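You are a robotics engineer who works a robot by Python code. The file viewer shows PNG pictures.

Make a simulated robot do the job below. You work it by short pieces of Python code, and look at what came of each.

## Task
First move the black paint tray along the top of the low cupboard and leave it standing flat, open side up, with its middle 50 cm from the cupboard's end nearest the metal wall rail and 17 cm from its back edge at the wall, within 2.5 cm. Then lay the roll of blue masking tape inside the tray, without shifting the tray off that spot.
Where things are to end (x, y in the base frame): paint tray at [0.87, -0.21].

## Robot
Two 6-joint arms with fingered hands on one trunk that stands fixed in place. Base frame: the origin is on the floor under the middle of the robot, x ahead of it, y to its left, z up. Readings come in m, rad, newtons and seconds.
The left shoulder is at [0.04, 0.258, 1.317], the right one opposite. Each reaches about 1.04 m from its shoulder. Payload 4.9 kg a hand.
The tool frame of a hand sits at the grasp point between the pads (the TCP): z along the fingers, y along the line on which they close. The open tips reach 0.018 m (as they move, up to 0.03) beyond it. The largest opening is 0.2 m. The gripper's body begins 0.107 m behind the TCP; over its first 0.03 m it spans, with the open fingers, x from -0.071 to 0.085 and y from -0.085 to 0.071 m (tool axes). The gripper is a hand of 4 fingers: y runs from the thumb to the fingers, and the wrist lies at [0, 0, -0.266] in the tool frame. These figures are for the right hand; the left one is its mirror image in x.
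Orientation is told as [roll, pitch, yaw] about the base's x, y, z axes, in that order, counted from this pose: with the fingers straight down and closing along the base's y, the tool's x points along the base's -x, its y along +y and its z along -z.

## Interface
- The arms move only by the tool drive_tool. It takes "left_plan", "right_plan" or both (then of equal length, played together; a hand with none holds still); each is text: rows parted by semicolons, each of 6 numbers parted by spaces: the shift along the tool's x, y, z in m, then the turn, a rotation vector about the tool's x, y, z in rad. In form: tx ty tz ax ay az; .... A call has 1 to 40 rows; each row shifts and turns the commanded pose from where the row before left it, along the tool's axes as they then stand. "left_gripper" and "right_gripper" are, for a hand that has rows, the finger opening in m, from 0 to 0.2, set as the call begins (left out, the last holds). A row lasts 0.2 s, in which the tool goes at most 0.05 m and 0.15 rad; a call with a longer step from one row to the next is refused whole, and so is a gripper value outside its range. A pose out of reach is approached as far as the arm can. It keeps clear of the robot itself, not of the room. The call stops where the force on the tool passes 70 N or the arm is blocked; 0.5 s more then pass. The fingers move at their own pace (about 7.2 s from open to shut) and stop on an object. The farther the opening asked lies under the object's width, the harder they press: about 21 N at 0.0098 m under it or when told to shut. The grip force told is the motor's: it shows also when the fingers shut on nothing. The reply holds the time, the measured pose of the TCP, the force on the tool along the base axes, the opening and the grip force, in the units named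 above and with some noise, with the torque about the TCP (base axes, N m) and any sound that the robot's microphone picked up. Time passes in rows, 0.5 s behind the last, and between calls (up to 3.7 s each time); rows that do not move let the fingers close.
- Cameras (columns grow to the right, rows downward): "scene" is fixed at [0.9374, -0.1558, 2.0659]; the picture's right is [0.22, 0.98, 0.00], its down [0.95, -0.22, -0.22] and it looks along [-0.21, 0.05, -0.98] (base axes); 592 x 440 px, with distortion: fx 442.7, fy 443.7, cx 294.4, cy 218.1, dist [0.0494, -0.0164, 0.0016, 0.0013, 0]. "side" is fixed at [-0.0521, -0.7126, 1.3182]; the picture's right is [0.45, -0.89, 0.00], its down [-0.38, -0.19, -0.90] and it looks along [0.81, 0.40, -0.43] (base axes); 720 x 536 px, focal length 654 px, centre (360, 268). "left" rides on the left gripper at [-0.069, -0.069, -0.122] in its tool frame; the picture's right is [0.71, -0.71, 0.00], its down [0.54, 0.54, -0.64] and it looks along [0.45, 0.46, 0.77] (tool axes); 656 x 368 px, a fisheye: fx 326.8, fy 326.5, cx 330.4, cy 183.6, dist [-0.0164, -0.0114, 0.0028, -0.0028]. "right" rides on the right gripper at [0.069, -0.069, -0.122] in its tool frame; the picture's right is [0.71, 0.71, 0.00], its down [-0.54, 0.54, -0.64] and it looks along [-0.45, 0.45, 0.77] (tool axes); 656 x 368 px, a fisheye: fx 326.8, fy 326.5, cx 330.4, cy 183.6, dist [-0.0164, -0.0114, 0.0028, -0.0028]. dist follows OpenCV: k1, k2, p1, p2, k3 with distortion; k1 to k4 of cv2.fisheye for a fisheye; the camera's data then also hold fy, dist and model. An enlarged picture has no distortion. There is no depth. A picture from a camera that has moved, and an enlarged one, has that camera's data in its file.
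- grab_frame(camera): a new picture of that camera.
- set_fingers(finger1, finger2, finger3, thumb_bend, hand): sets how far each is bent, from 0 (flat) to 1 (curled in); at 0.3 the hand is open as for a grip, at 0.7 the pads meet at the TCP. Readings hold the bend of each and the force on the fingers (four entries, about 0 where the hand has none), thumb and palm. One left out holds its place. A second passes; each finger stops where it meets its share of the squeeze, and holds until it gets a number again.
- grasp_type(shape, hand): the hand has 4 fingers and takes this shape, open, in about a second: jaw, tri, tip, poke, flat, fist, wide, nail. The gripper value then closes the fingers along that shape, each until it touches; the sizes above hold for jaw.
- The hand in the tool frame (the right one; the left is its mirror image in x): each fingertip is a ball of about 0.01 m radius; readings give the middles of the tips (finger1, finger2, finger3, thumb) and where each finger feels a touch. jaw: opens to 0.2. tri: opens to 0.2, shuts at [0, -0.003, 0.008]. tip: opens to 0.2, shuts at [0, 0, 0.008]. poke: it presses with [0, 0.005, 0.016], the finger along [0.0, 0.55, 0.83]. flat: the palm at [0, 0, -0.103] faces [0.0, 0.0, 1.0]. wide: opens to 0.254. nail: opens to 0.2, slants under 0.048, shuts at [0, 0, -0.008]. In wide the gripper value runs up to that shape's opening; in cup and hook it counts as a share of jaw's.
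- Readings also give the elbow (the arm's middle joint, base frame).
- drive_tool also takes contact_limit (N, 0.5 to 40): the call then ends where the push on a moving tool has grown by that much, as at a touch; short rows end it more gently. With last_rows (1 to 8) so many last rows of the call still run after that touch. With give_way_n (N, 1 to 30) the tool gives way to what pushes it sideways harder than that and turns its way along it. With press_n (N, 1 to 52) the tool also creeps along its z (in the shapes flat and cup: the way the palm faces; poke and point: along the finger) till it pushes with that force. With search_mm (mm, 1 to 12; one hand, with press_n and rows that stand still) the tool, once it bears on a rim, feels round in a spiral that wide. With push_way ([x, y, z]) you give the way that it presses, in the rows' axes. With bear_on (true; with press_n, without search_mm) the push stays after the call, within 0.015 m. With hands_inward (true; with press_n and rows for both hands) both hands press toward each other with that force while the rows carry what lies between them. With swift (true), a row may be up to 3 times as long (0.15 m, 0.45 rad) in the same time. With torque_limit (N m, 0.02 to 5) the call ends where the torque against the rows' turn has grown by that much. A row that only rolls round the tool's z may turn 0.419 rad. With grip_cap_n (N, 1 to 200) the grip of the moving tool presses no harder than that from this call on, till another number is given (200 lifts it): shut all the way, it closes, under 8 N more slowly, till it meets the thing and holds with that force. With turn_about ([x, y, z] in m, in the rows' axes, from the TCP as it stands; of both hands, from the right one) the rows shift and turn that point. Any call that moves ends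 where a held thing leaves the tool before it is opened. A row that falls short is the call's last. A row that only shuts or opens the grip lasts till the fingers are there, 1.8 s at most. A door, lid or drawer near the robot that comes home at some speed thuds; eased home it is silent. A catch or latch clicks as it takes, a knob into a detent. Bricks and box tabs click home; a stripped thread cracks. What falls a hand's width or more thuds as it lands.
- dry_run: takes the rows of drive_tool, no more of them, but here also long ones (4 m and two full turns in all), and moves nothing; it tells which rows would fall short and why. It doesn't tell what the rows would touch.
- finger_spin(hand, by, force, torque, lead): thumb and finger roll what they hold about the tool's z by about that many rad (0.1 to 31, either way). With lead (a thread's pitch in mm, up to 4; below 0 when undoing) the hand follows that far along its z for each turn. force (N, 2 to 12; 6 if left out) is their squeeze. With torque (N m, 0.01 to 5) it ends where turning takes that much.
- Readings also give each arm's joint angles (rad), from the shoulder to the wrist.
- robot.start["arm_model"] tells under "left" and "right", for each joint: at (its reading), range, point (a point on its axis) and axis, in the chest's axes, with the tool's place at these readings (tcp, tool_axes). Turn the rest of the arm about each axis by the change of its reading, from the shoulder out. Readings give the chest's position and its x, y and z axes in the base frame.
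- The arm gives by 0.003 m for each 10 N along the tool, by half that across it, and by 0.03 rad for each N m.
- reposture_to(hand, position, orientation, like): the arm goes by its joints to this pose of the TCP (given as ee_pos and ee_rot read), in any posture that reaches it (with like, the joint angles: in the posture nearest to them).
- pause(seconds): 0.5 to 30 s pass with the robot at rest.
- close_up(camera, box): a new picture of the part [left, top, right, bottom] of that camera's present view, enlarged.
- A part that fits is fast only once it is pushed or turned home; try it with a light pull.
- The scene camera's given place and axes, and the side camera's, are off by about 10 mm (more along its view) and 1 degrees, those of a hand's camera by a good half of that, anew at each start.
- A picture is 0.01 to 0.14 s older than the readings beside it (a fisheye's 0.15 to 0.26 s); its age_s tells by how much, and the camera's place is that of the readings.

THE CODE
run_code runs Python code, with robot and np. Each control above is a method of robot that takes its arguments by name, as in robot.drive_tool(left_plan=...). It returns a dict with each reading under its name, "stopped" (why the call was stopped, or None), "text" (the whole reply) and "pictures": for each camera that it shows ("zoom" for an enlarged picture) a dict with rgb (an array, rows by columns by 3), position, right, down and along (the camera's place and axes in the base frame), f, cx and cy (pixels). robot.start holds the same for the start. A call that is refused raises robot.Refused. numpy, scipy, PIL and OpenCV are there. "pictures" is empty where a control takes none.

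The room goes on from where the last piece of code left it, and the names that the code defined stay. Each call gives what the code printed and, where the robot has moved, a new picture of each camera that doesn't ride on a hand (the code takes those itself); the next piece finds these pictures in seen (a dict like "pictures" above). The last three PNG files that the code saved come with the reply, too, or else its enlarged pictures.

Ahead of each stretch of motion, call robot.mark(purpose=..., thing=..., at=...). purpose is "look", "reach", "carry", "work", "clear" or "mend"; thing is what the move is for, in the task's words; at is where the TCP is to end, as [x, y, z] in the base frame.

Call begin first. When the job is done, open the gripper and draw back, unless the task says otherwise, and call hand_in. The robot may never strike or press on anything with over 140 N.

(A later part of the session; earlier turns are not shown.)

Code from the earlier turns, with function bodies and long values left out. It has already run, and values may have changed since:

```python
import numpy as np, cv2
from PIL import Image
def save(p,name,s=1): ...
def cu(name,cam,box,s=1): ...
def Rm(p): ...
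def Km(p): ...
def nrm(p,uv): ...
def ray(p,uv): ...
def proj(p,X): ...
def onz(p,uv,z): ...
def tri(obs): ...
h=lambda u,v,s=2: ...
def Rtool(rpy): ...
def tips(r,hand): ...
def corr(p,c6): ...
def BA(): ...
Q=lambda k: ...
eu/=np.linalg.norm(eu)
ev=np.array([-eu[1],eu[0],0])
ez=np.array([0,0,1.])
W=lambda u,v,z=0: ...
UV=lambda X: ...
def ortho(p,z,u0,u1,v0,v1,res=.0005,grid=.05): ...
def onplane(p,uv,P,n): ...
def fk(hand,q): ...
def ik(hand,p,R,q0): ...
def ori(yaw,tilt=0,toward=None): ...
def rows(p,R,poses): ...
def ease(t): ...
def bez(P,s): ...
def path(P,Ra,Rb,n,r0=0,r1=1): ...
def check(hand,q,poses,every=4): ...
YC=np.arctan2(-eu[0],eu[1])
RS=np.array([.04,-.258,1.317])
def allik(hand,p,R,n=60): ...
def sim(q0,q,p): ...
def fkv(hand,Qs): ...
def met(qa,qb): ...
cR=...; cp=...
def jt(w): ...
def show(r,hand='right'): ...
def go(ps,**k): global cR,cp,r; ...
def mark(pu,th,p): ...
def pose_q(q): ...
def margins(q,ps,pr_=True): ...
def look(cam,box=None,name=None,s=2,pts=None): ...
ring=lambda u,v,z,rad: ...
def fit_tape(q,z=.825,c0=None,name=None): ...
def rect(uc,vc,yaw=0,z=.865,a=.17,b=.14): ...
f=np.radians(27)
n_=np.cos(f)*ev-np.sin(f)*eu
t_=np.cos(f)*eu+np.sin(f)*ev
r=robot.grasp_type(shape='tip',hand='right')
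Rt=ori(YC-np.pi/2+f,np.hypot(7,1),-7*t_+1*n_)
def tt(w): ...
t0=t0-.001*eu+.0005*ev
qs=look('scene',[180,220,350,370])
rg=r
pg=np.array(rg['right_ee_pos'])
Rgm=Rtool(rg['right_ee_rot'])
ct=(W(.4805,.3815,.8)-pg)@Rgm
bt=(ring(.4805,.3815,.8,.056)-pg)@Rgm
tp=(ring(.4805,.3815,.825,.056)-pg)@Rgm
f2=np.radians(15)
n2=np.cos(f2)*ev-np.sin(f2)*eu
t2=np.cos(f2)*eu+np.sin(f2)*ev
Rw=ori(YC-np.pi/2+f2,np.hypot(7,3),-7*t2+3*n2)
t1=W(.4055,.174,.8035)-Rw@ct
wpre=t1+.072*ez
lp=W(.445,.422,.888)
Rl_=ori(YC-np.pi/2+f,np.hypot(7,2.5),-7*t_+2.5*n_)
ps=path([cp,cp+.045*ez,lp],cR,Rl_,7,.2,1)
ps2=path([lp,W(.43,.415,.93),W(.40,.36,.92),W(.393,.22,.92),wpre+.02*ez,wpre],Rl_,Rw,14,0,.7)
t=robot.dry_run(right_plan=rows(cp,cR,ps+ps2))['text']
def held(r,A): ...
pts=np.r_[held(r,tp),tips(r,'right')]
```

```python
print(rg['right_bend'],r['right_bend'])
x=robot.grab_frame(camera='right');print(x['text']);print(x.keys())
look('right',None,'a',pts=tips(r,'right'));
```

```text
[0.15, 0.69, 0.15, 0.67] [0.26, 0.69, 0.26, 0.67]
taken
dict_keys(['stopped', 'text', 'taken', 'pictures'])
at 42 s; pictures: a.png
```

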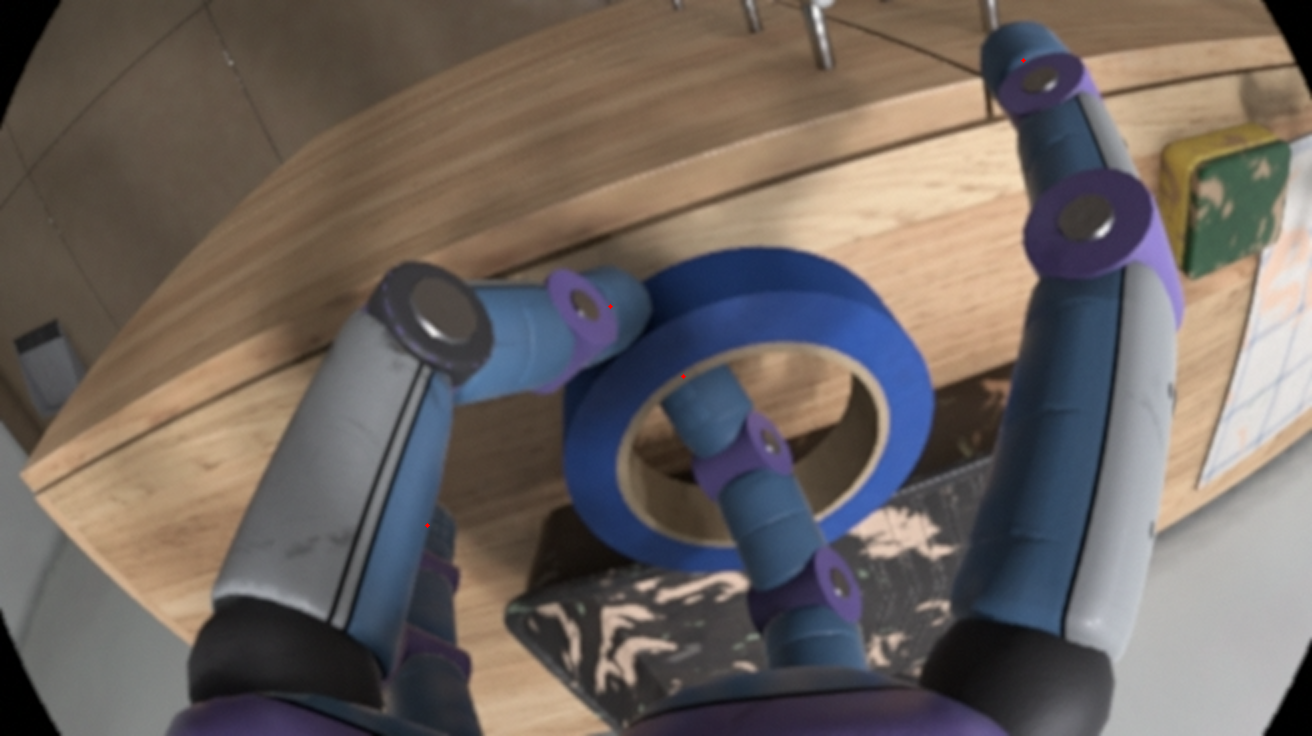

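```python
wpre=t1+.074*ez
ps2=path([lp,W(.43,.42,.94),W(.40,.36,.925),W(.393,.22,.925),wpre+.02*ez,wpre],Rl_,Rw,14,0,.7)
margins(r['right_joint angles'],ps2)
for p,R in ps2[:8]:
    B=UV(p+bt@R.T);print(UV(p),B[:,1].min().round(3),B[:,2].min().round(3),UV(p+R@np.array([-.11,0,.008])))
t=robot.dry_run(right_plan=rows(cp,cR,ps2))['text'];print(t);assert t.startswith('every')
mark('carry','roll of blue masking tape',t1);go(ps2);print(r['right_bend'])
pts=np.r_[held(r,tp),tips(r,'right')]
qr=look('right',None,'a',pts=pts);qd=look('side',[260,170,480,335],'b',pts=pts);qs=look('scene',[170,220,310,325],'c',pts=pts);
```

```text
trunk 0.047  q6 0.07  elbow 0.78  err 0.0000  step 0.15 [ 0.9559  0.0889  0.      0.7796  0.8646 -2.0608  0.7948]
[0.4439 0.4217 0.8917] 0.324 0.868 [0.3475 0.3726 0.8703]
[0.4404 0.4196 0.9005] 0.321 0.877 [0.3432 0.3721 0.8792]
[0.4346 0.4126 0.9106] 0.314 0.887 [0.3363 0.3674 0.8893]
[0.4268 0.3972 0.9188] 0.298 0.895 [0.3272 0.3549 0.8975]
[0.418  0.3718 0.9237] 0.272 0.9 [0.3171 0.3327 0.9024]
[0.4097 0.3381 0.9253] 0.238 0.902 [0.3076 0.3022 0.904 ]
[0.403  0.3012 0.9245] 0.201 0.901 [0.2999 0.2682 0.9032]
[0.3985 0.2676 0.9222] 0.167 0.898 [0.2947 0.2369 0.9009]
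every row is in reach
right fingertips at the last pose, as now bent (base frame): [[0.795, -0.174, 0.907], [0.792, -0.291, 0.893], [0.762, -0.402, 0.879], [0.764, -0.286, 0.891]]
t 44.8 stopped None uv [0.3934 0.2184 0.8979] rot [0.051, 0.123, -1.717] F [-1.0, 0.4, -0.7] T [-0.01, 0.04, 0.01] w 0.0141 g 20.5 ff [0.1, 17.9, 0.0, 0.0, 17.9, 0.0] 
 tips [[0.116, 0.0002, 0.0066], [-0.0014, 0.0137, 0.0067], [-0.1146, 0.0003, 0.0057], [0.0009, -0.0154, 0.0071]] q [0.956, 0.089, 0.0, 0.777, 0.862, -2.058, 0.796]
['right_touch: [-, [-0.001, 0.008, 0.0067], -, [0.0, -0.0079, 0.007]]', "right joints allow a turn about the tool's z of: [2.094, -3.665]"]
 err [ 0.0001 -0.0019 -0.0016] [ 0.0011  0.0015 -0.0011]
[0.26, 0.69, 0.26, 0.67]
at 45 s; pictures: scene, side, a.png, b.png, c.png
```

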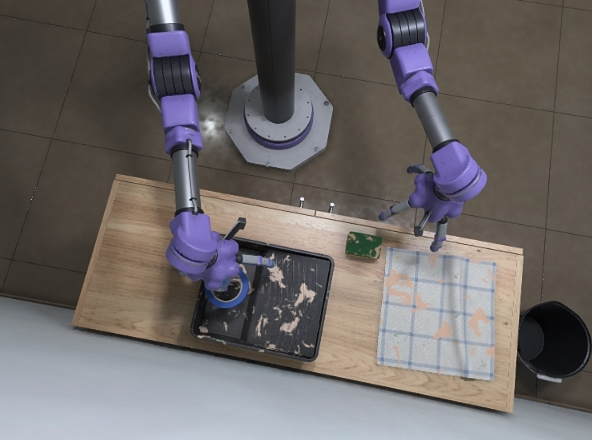

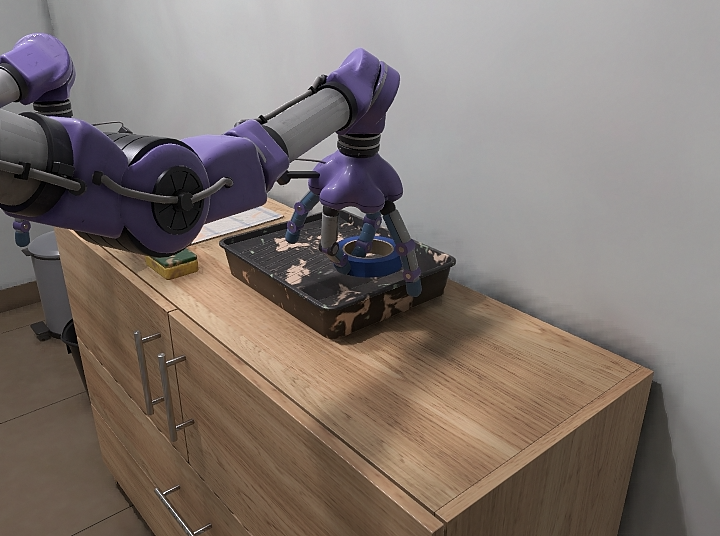

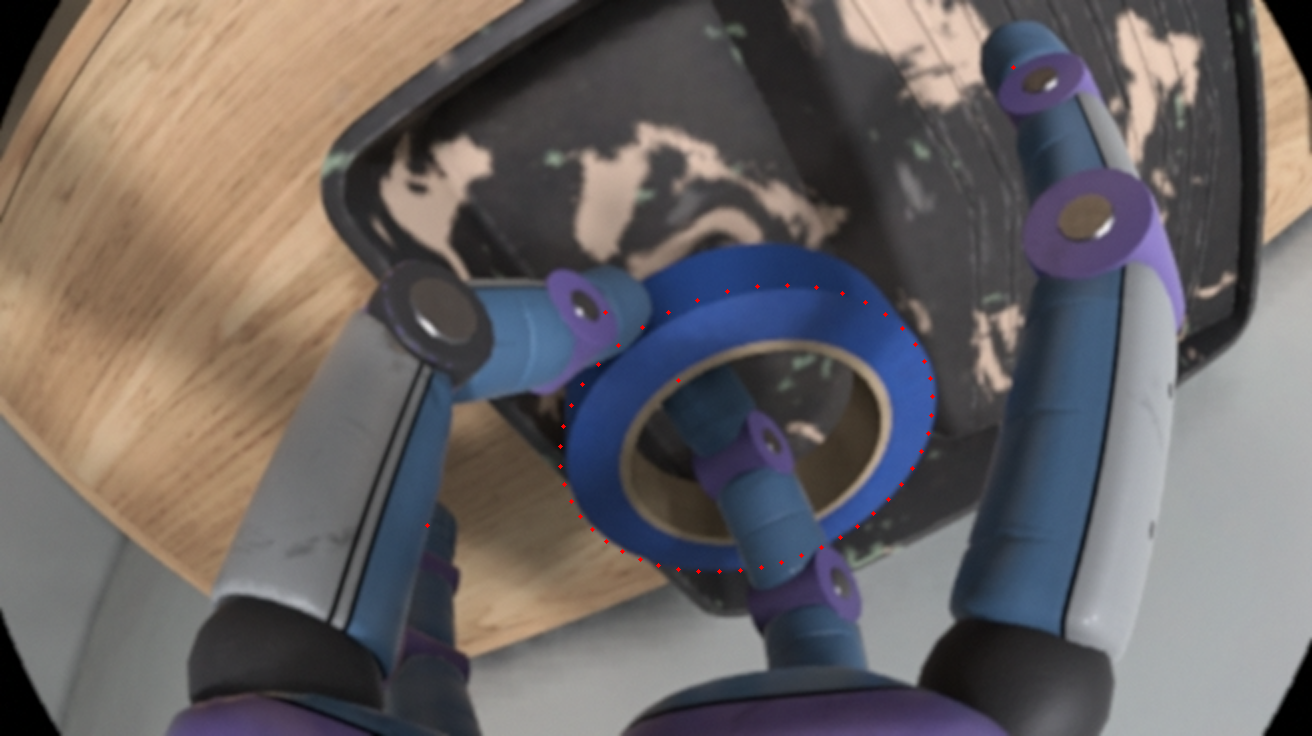

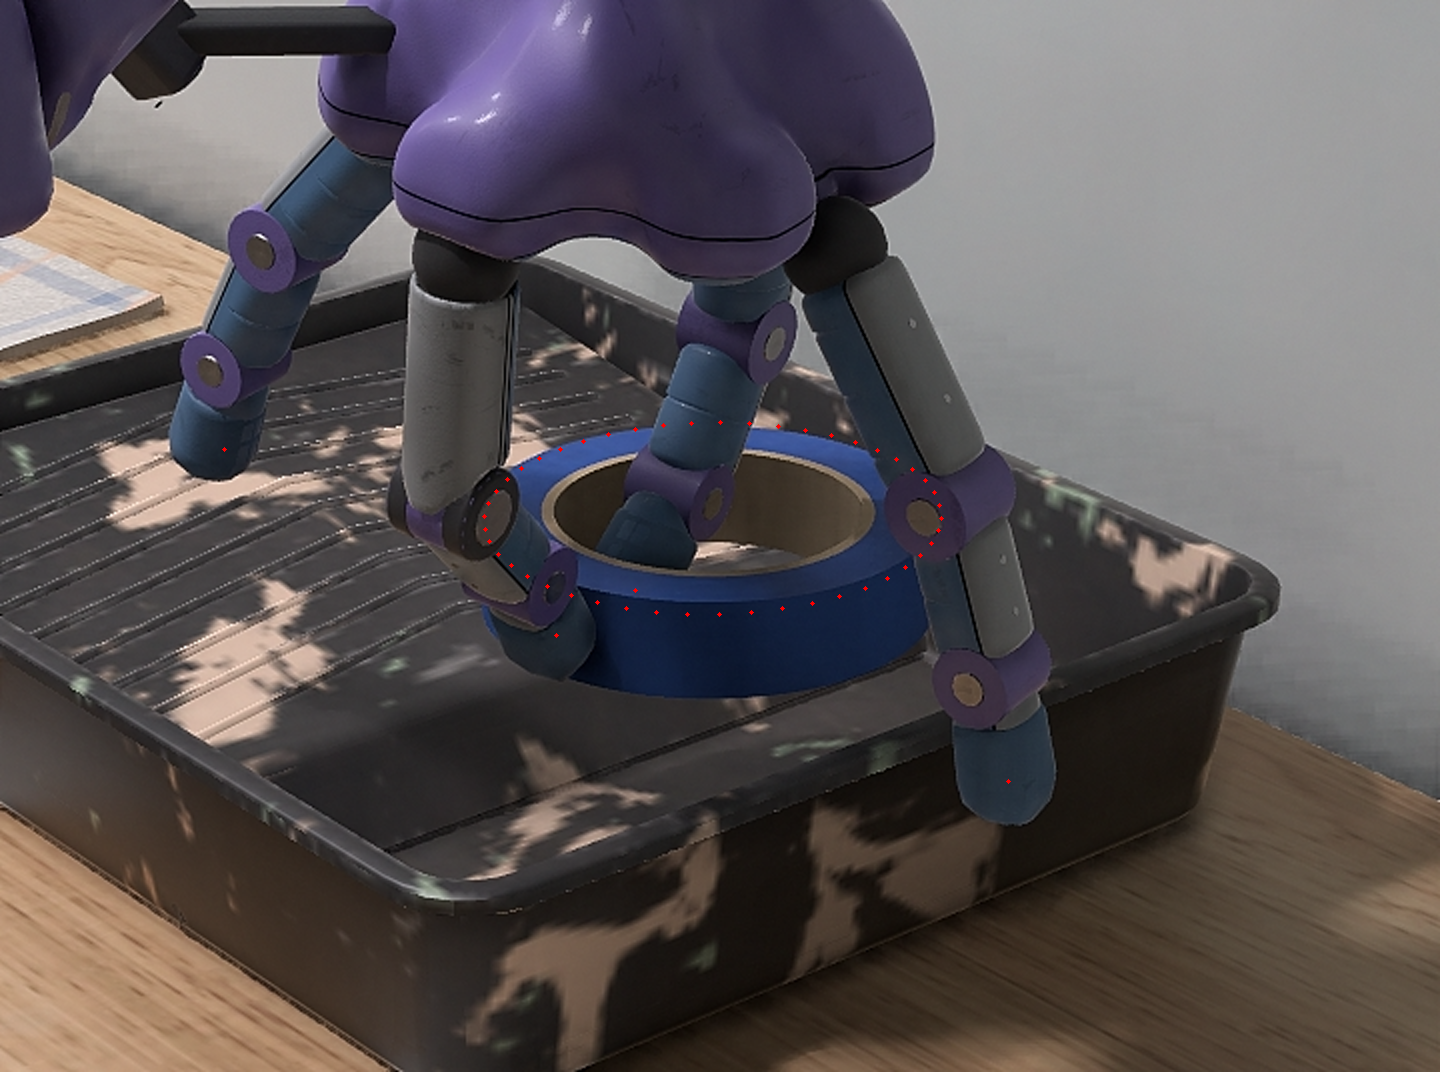

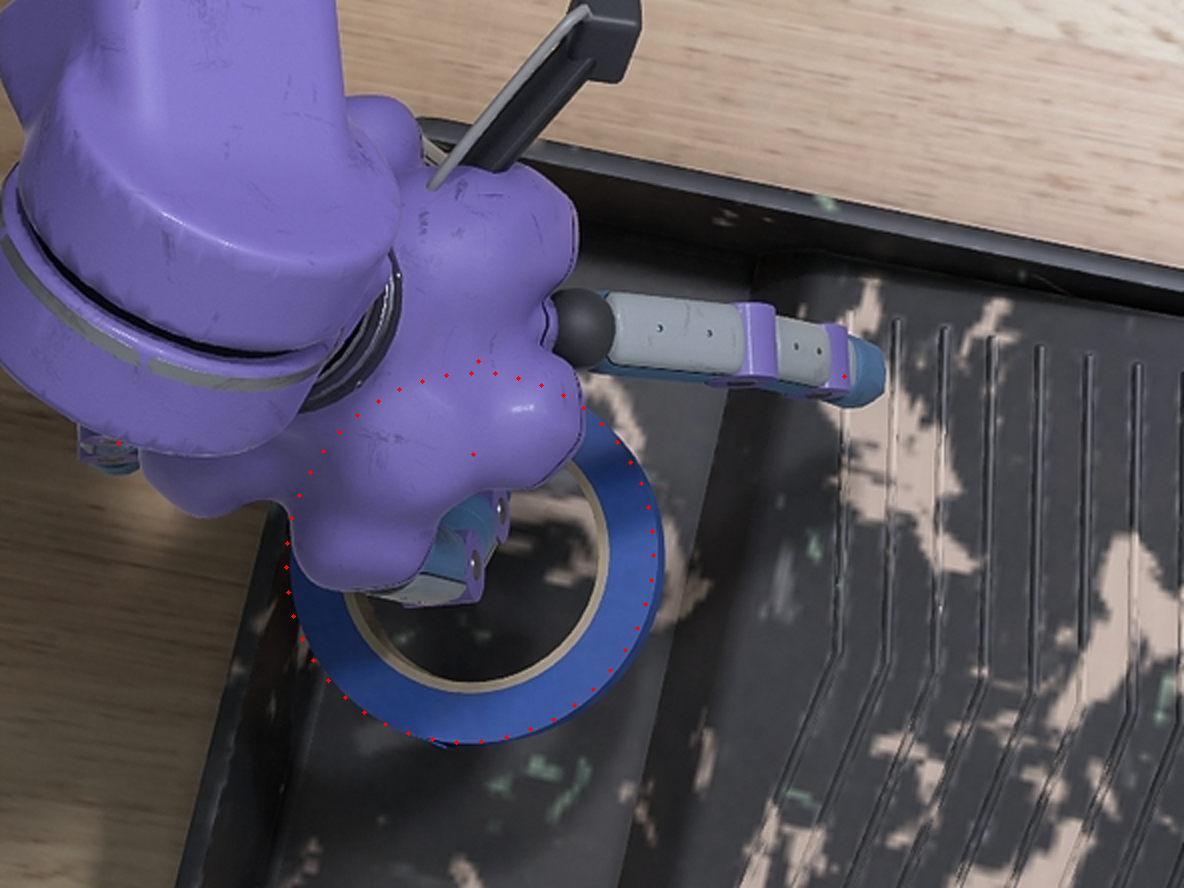

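```python
t1=t1-.0007*eu
mark('carry','roll of blue masking tape',t1)
go(path([cp,t1+.015*ez],cR,Rw,7))
if r['stopped'] is None:
    r=robot.set_fingers(finger1=0.,finger3=0.,hand='right');show(r);print(r['right_bend'],UV(tips(r,'right')))
pts=np.r_[held(r,tp),tips(r,'right')]
qr=look('right',None,'a',pts=pts);qd=look('side',[260,170,480,335],'b',pts=pts);qs=look('scene',[170,220,310,325],'c',pts=pts);
```

```text
t 46.6 stopped None uv [0.3951 0.2186 0.841 ] rot [0.051, 0.121, -1.718] F [-0.6, 0.2, -1.4] T [-0.01, 0.07, 0.0] w 0.014 g 20.7 ff [0.0, 18.0, 0.0, 0.0, 17.9, 0.0] 
 tips [[0.116, 0.0002, 0.0066], [-0.0014, 0.0137, 0.0067], [-0.1146, 0.0003, 0.0057], [0.0009, -0.0154, 0.0071]] q [0.955, 0.084, 0.0, 0.634, 0.752, -1.854, 0.668]
['right_touch: [-, [-0.0013, 0.0083, 0.007], -, [0.0001, -0.0073, 0.0072]]', "right joints allow a turn about the tool's z of: [2.269, -3.665]"]
 err [0.0009 0.0003 0.0005] [-0.0009  0.0018 -0.0021]
t 47.5 stopped None uv [0.3949 0.2189 0.8411] rot [0.051, 0.121, -1.718] F [0.3, 0.3, -1.6] T [0.04, 0.05, -0.02] w 0.1223 g 18.3 ff [0.1, 17.8, 0.0, 0.0, 17.9, 0.1] 
 tips [[0.1356, 0.0006, -0.0063], [-0.0003, 0.014, 0.0073], [-0.1351, 0.0002, -0.0062], [0.0009, -0.0154, 0.0071]] q [0.953, 0.084, 0.0, 0.639, 0.754, -1.855, 0.67]
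['right_mean force: [-0.1, 0.13, -0.84]', 'right_touch: [-, [-0.0008, 0.0086, 0.0066], -, [0.0001, -0.0076, 0.0067]]']
[0.13, 0.69, 0.13, 0.67] [[0.5243 0.2533 0.8637]
 [0.3991 0.2051 0.8345]
 [0.2647 0.1839 0.8309]
 [0.3928 0.2338 0.8334]]
at 48 s; pictures: scene, side, a.png, b.png, c.png
```

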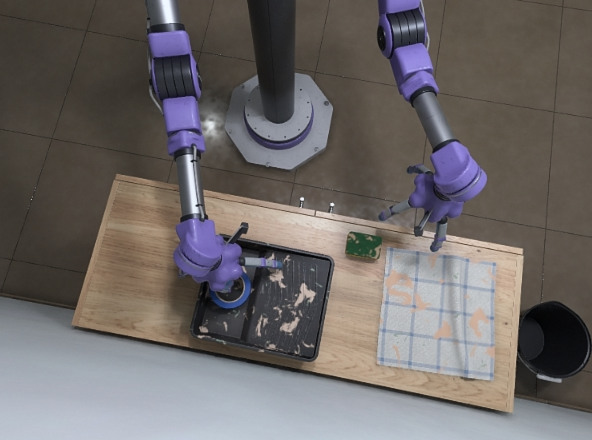

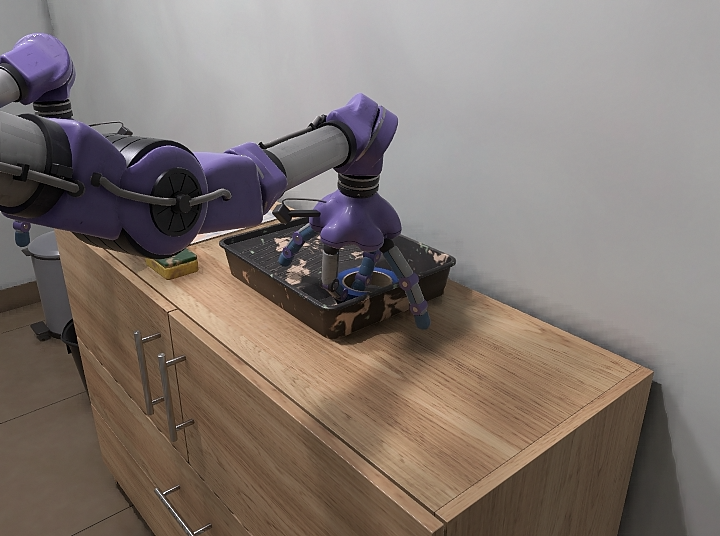

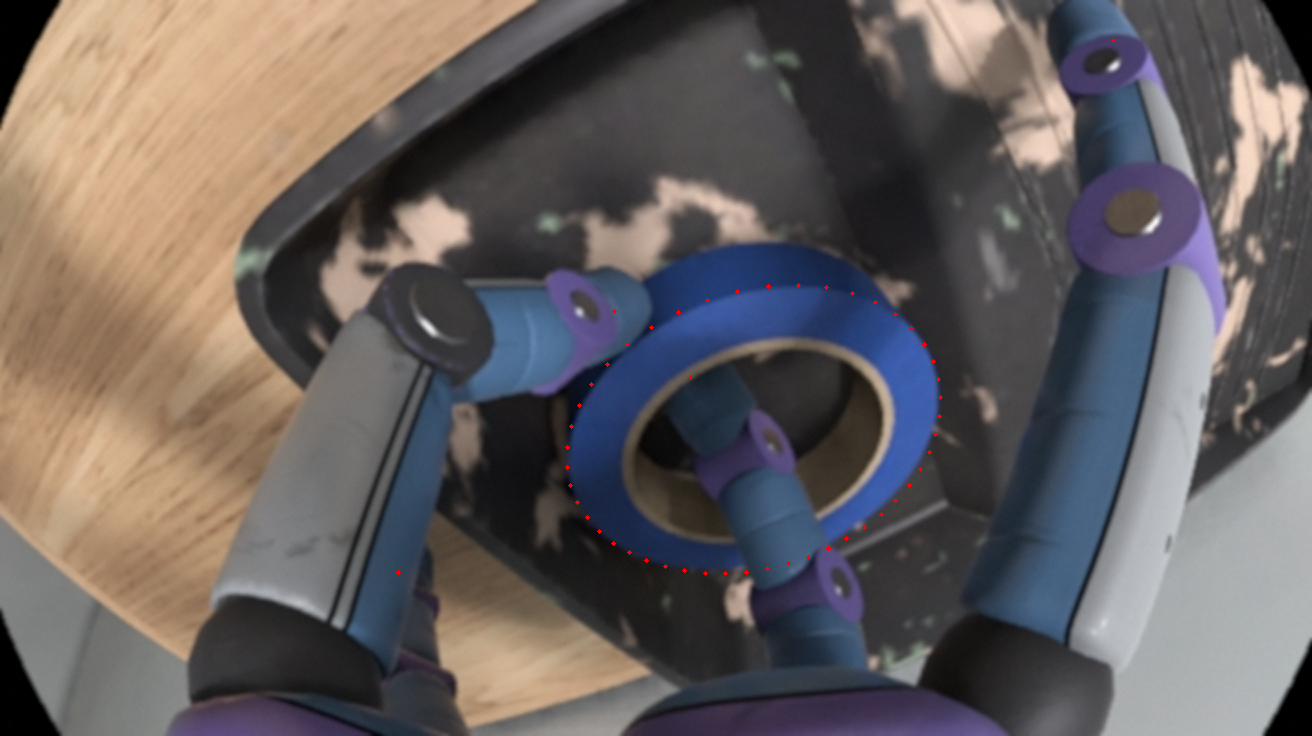

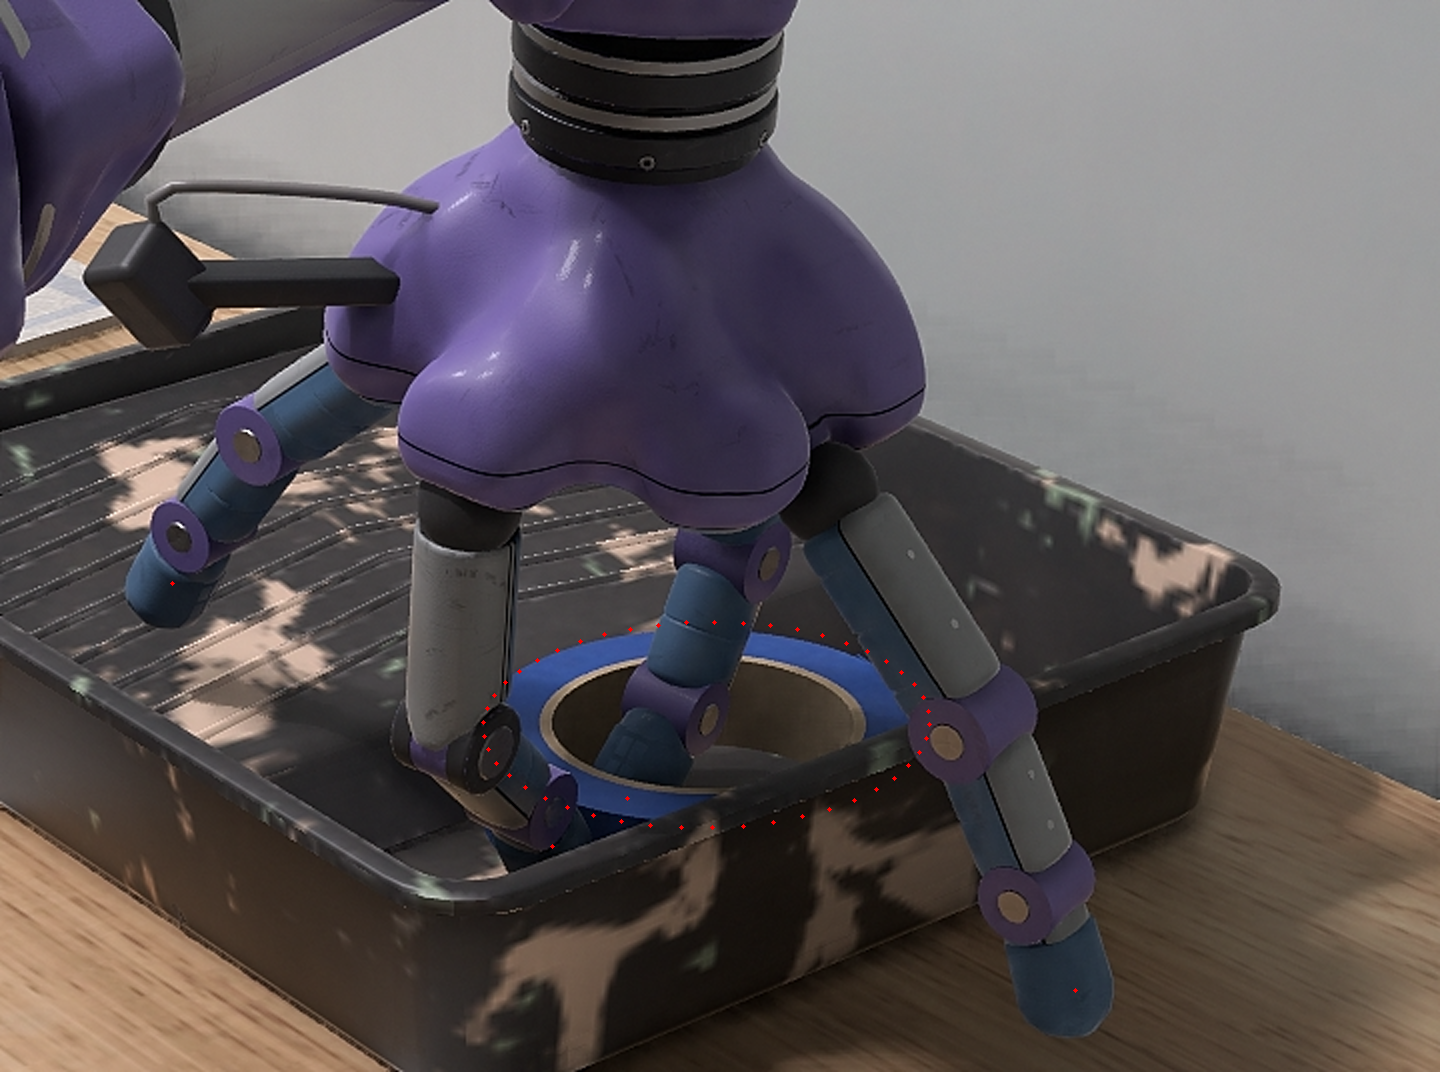

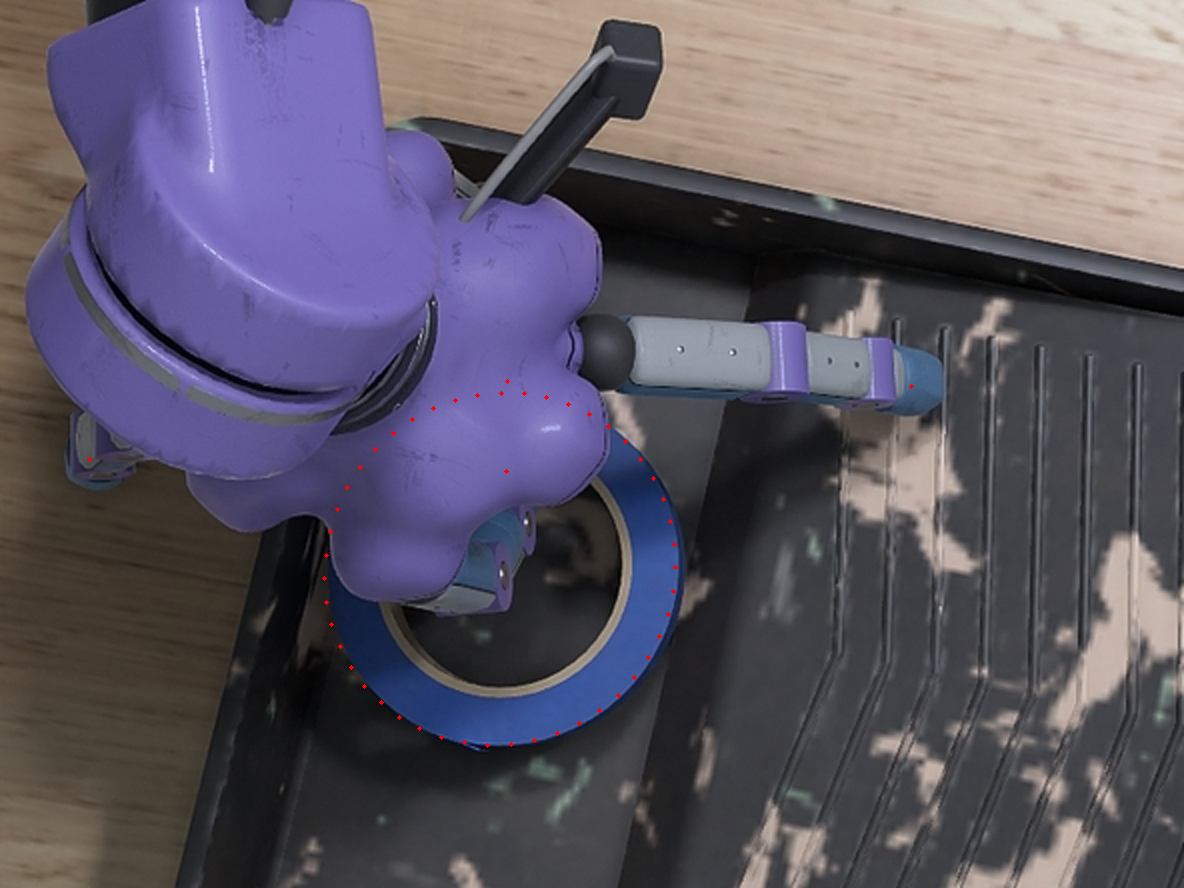

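```python
te=t1-.0015*eu-.002*ez
mark('carry','roll of blue masking tape',te)
p_=cp.copy();go([(p_+(te-p_)*s,Rw) for s in (.2,.42,.62,.77,.89,1)],contact_limit=2.5)
print(r['right_bend'],UV(tips(r,'right')),UV(held(r,ct)))
pts=np.r_[held(r,tp),tips(r,'right')]
qr=look('right',None,'a',pts=pts);qd=look('side',[260,170,480,335],'b',pts=pts);qs=look('scene',[170,220,310,325],'c',pts=pts);
```

```text
t 49.4 stopped stopped in row 6 (right hand): the force on the tool changed by as much as was asked; the commanded pose now lies on the row's line, as far along as the tool got uv [0.3926 0.2189 0.825 ] rot [0.052, 0.12, -1.717] F [0.2, -0.4, 0.9] T [0.0, 0.0, -0.02] w 0.1243 g 17.7 ff [0.0, 17.9, 0.0, 0.0, 18.2, 0.0] 
 tips [[0.138, 0.0, -0.0079], [-0.0003, 0.014, 0.0073], [-0.1365, 0.0007, -0.007], [0.0009, -0.0154, 0.0071]] q [0.958, 0.086, 0.0, 0.59, 0.728, -1.798, 0.635]
['right_touch: [-, [-0.0013, 0.0079, 0.0068], -, [-0.0002, -0.0082, 0.0064]]', "right joints allow a turn about the tool's z of: [2.269, -3.491]", "stopped in row 6 (right hand): the force on the tool changed by as much as was asked; the commanded pose now lies on the row's line, as far along as the tool got"]
 err [ 0.0002 -0.0004  0.0015] [-0.002   0.0009 -0.0013]
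[0.11, 0.69, 0.12, 0.67] [[0.5239 0.2548 0.8494]
 [0.3968 0.2052 0.8184]
 [0.261  0.1831 0.8156]
 [0.3905 0.2339 0.8173]] [0.4029 0.1736 0.803 ]
at 49 s; pictures: scene, side, a.png, b.png, c.png
```

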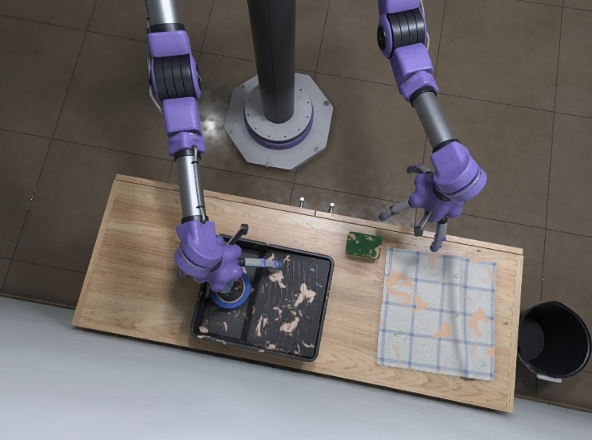

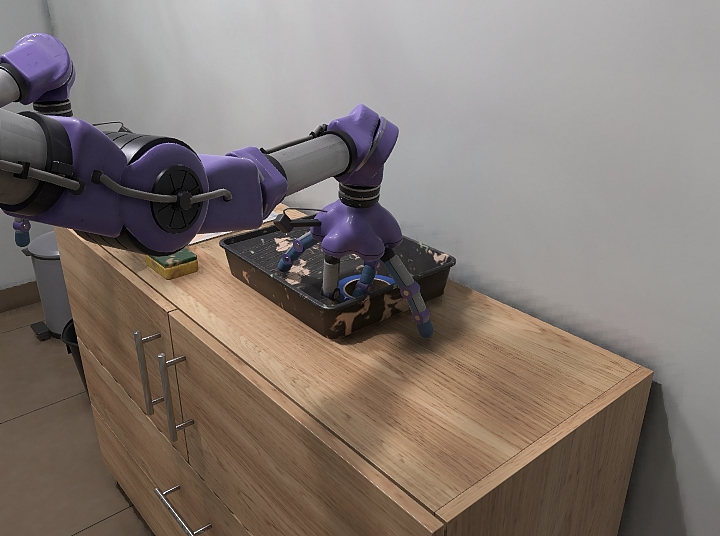

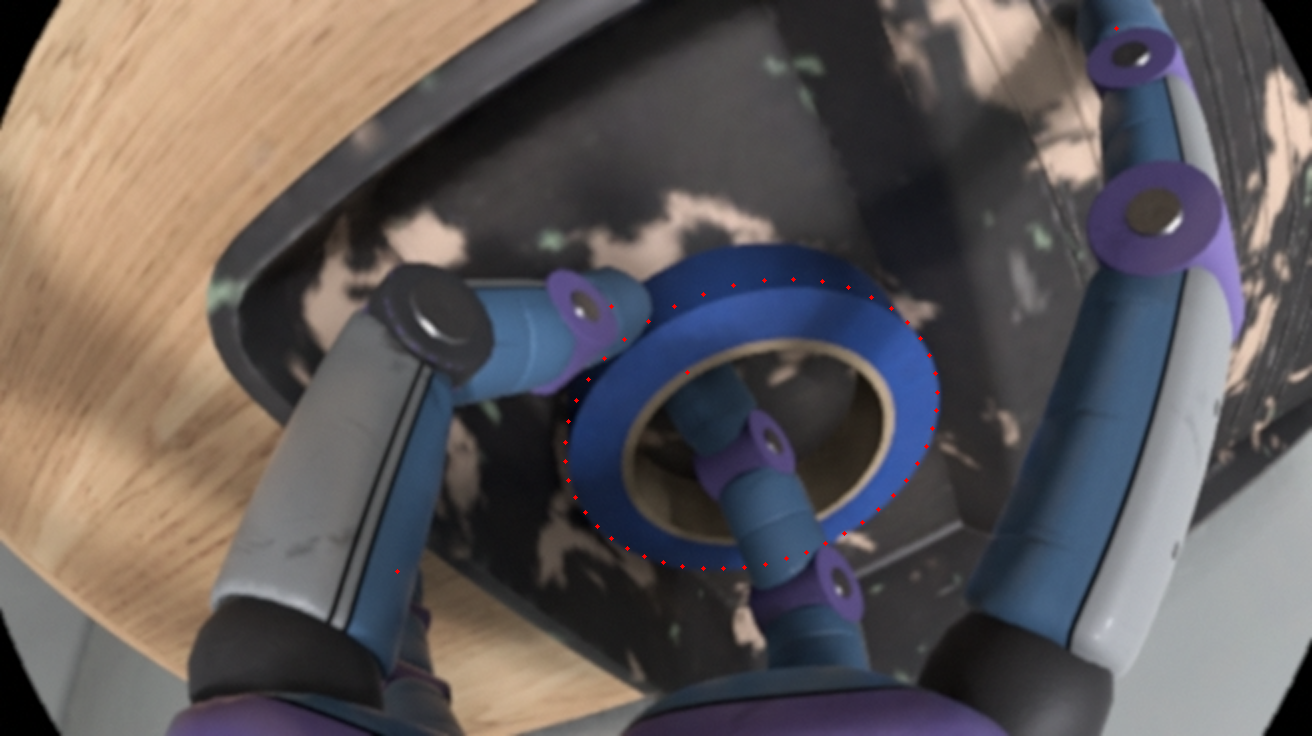

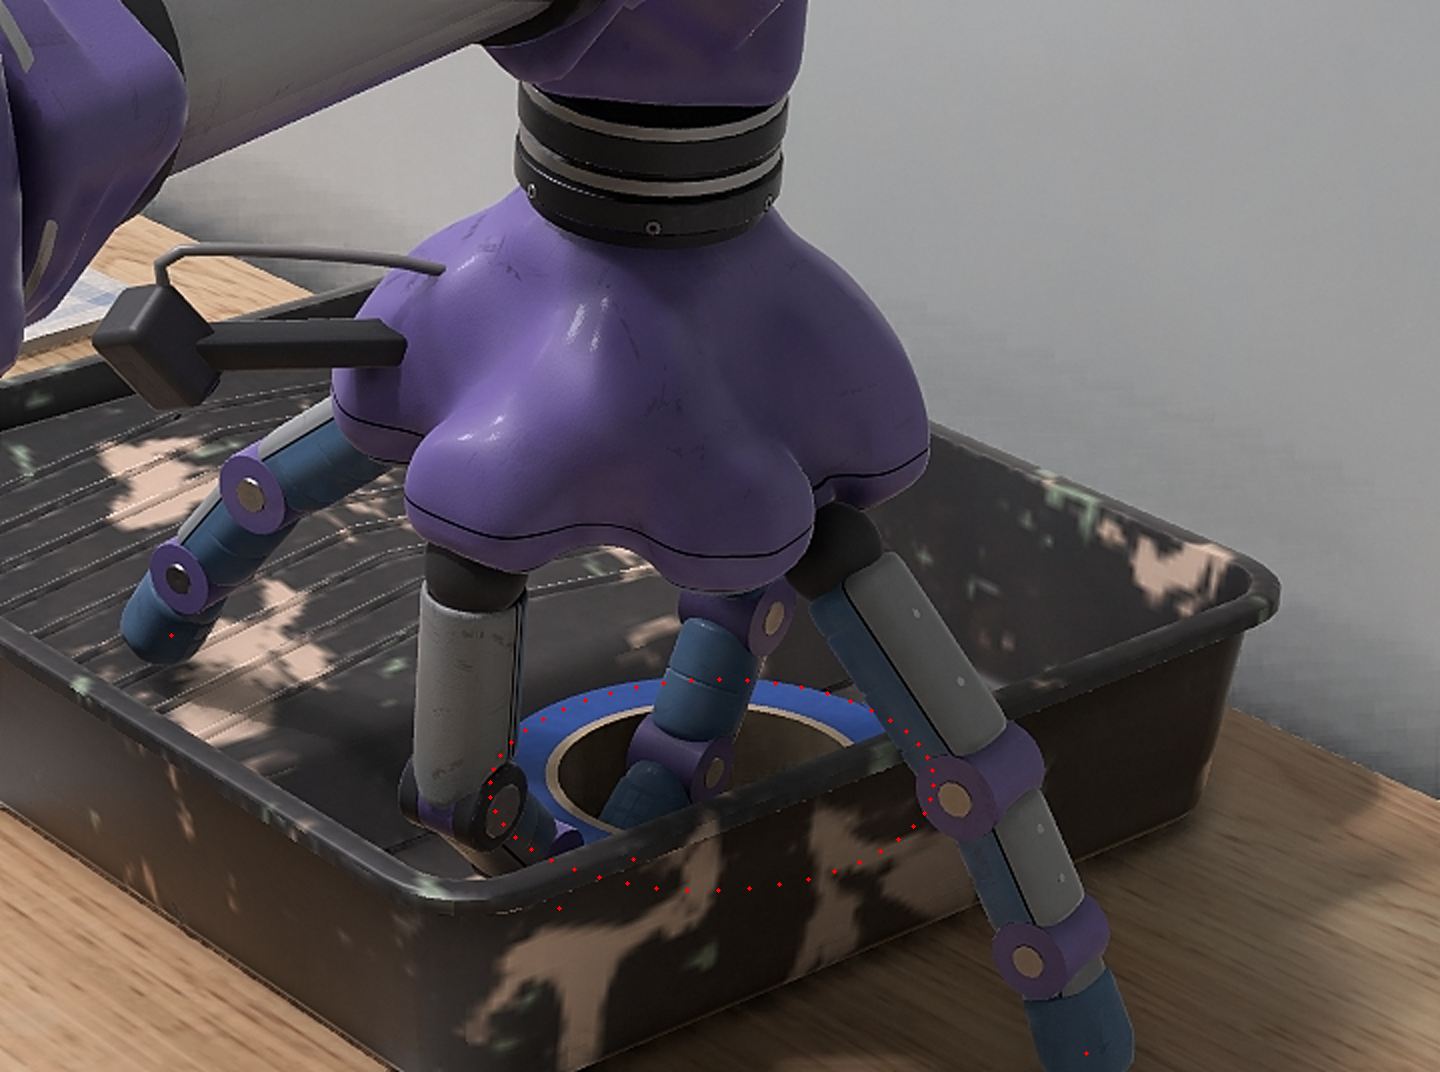

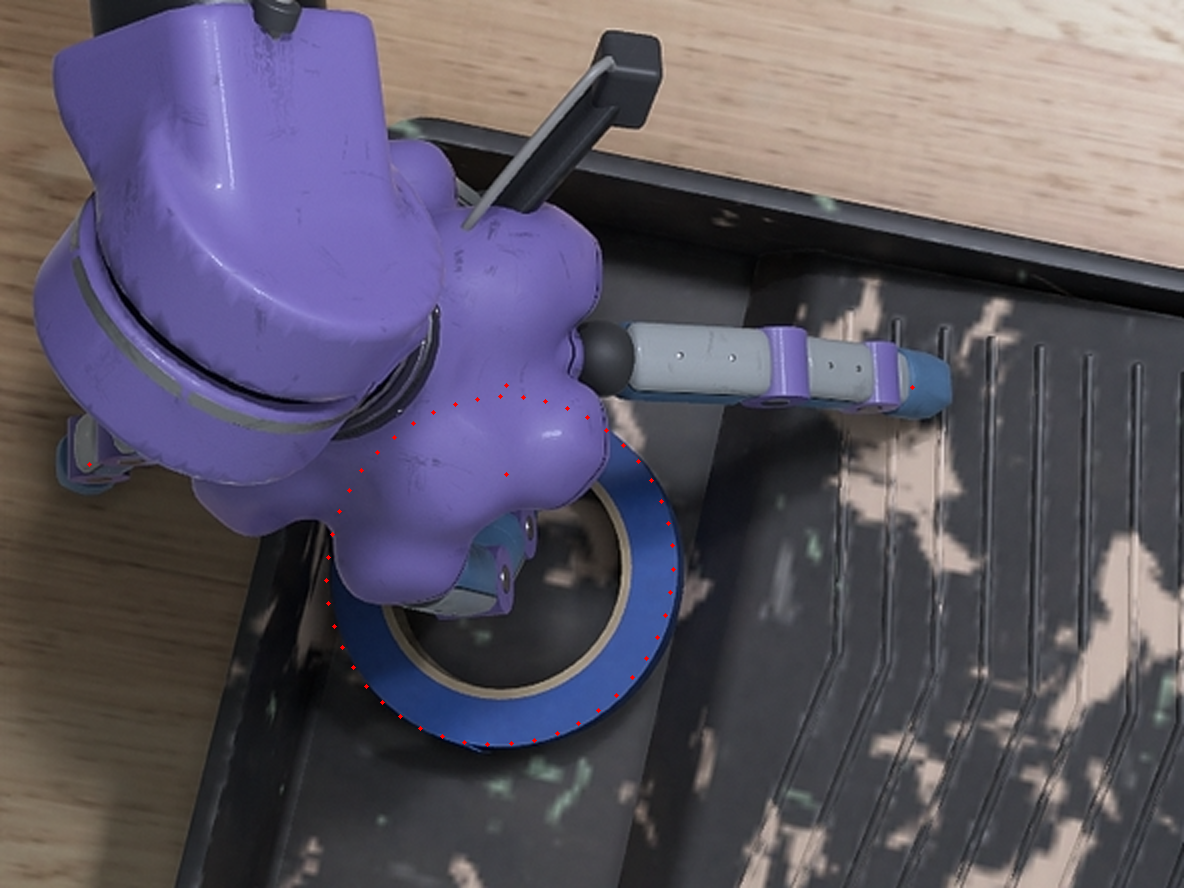

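```python
cp=np.array(r['right_ee_pos'])
end=W(.33,.37,1.0);Re=ori(YC-np.pi/2+f2,24,RS-end)
ps=path([cp,cp+.08*ez,cp+.15*ez,end],cR,Re,13,.3,1)
margins(r['right_joint angles'],ps)
for p,R in ps[:8]: print(UV(p+tt(.04)@R.T)[[2,3]].ravel())
t=robot.dry_run(right_plan=rows(cp,cR,ps))['text'];print(t);assert t.startswith('every')
mark('clear','roll of blue masking tape',end)
r=robot.set_fingers(finger2=.62,thumb_bend=.62,hand='right');show(r)
if max(r['right_finger forces'])<.5 and r['right_fingertips'][1][1]-r['right_fingertips'][3][1]>.046:
    go(ps)
qs=look('scene',[170,210,370,375]);qd=look('side',[200,170,480,380],'b',pts=rect(.5,.17))
Image.fromarray(ortho(qs,.865,.30,.70,0,.34,.0004,.02)).save('c.png');look('right',None,'a');
```

```text
trunk 0.280  q6 0.32  elbow 0.60  err 0.0000  step 0.19 [ 0.3666  0.1026  0.      1.9999  1.1009 -2.5377  1.1948]
[0.2542 0.182  0.8225 0.386  0.2477 0.8195]
[0.2542 0.182  0.8336 0.386  0.2478 0.8307]
[0.254  0.1823 0.8503 0.3858 0.2481 0.8473]
[0.2535 0.1837 0.8707 0.3853 0.2495 0.8678]
[0.2519 0.1874 0.8936 0.3838 0.253  0.8897]
[0.2487 0.1952 0.9173 0.3807 0.2603 0.9113]
[0.2431 0.2086 0.94   0.3754 0.2729 0.9311]
[0.235  0.2282 0.9601 0.3675 0.2914 0.9478]
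every row is in reach
right fingertips at the last pose, as now bent (base frame): [[0.63, -0.151, 1.014], [0.629, -0.29, 1.0], [0.592, -0.423, 1.002], [0.603, -0.285, 0.988]]
t 50.4 stopped None uv [0.3927 0.219  0.8249] rot [0.052, 0.12, -1.717] F [0.4, -0.1, -0.2] T [-0.01, 0.02, 0.03] w 0.1296 g 0.2 ff [0.0, 0.1, 0.1, 0.0, 0.0, 0.0] 
 tips [[0.14, -0.0009, -0.0104], [-0.0008, 0.0269, 0.0085], [-0.1397, 0.0001, -0.0098], [0.0004, -0.0304, 0.0077]] q [0.956, 0.086, 0.0, 0.593, 0.728, -1.799, 0.635]
['right_mean force: [0.26, -0.06, -0.25]']
t 53.6 stopped None uv [0.3299 0.3702 1.0004] rot [0.421, 0.039, -1.71] F [0.0, -0.3, -0.4] T [0.01, -0.02, -0.03] w 0.1296 g 0.0 ff [0.0, 0.0, 0.1, 0.0, 0.0, 0.1] 
 tips [[0.14, -0.0009, -0.0104], [-0.0007, 0.0304, 0.008], [-0.1397, 0.0001, -0.0098], [0.0004, -0.0304, 0.0077]] q [0.368, 0.101, 0.0, 2.004, 1.103, -2.543, 1.199]
["right joints allow a turn about the tool's z of: [1.745, -4.189]"]
 err [-0.0002  0.      0.0004] [-0.0004 -0.0038  0.0005]
at 54 s; pictures: scene, side, b.png, c.png, a.png
```

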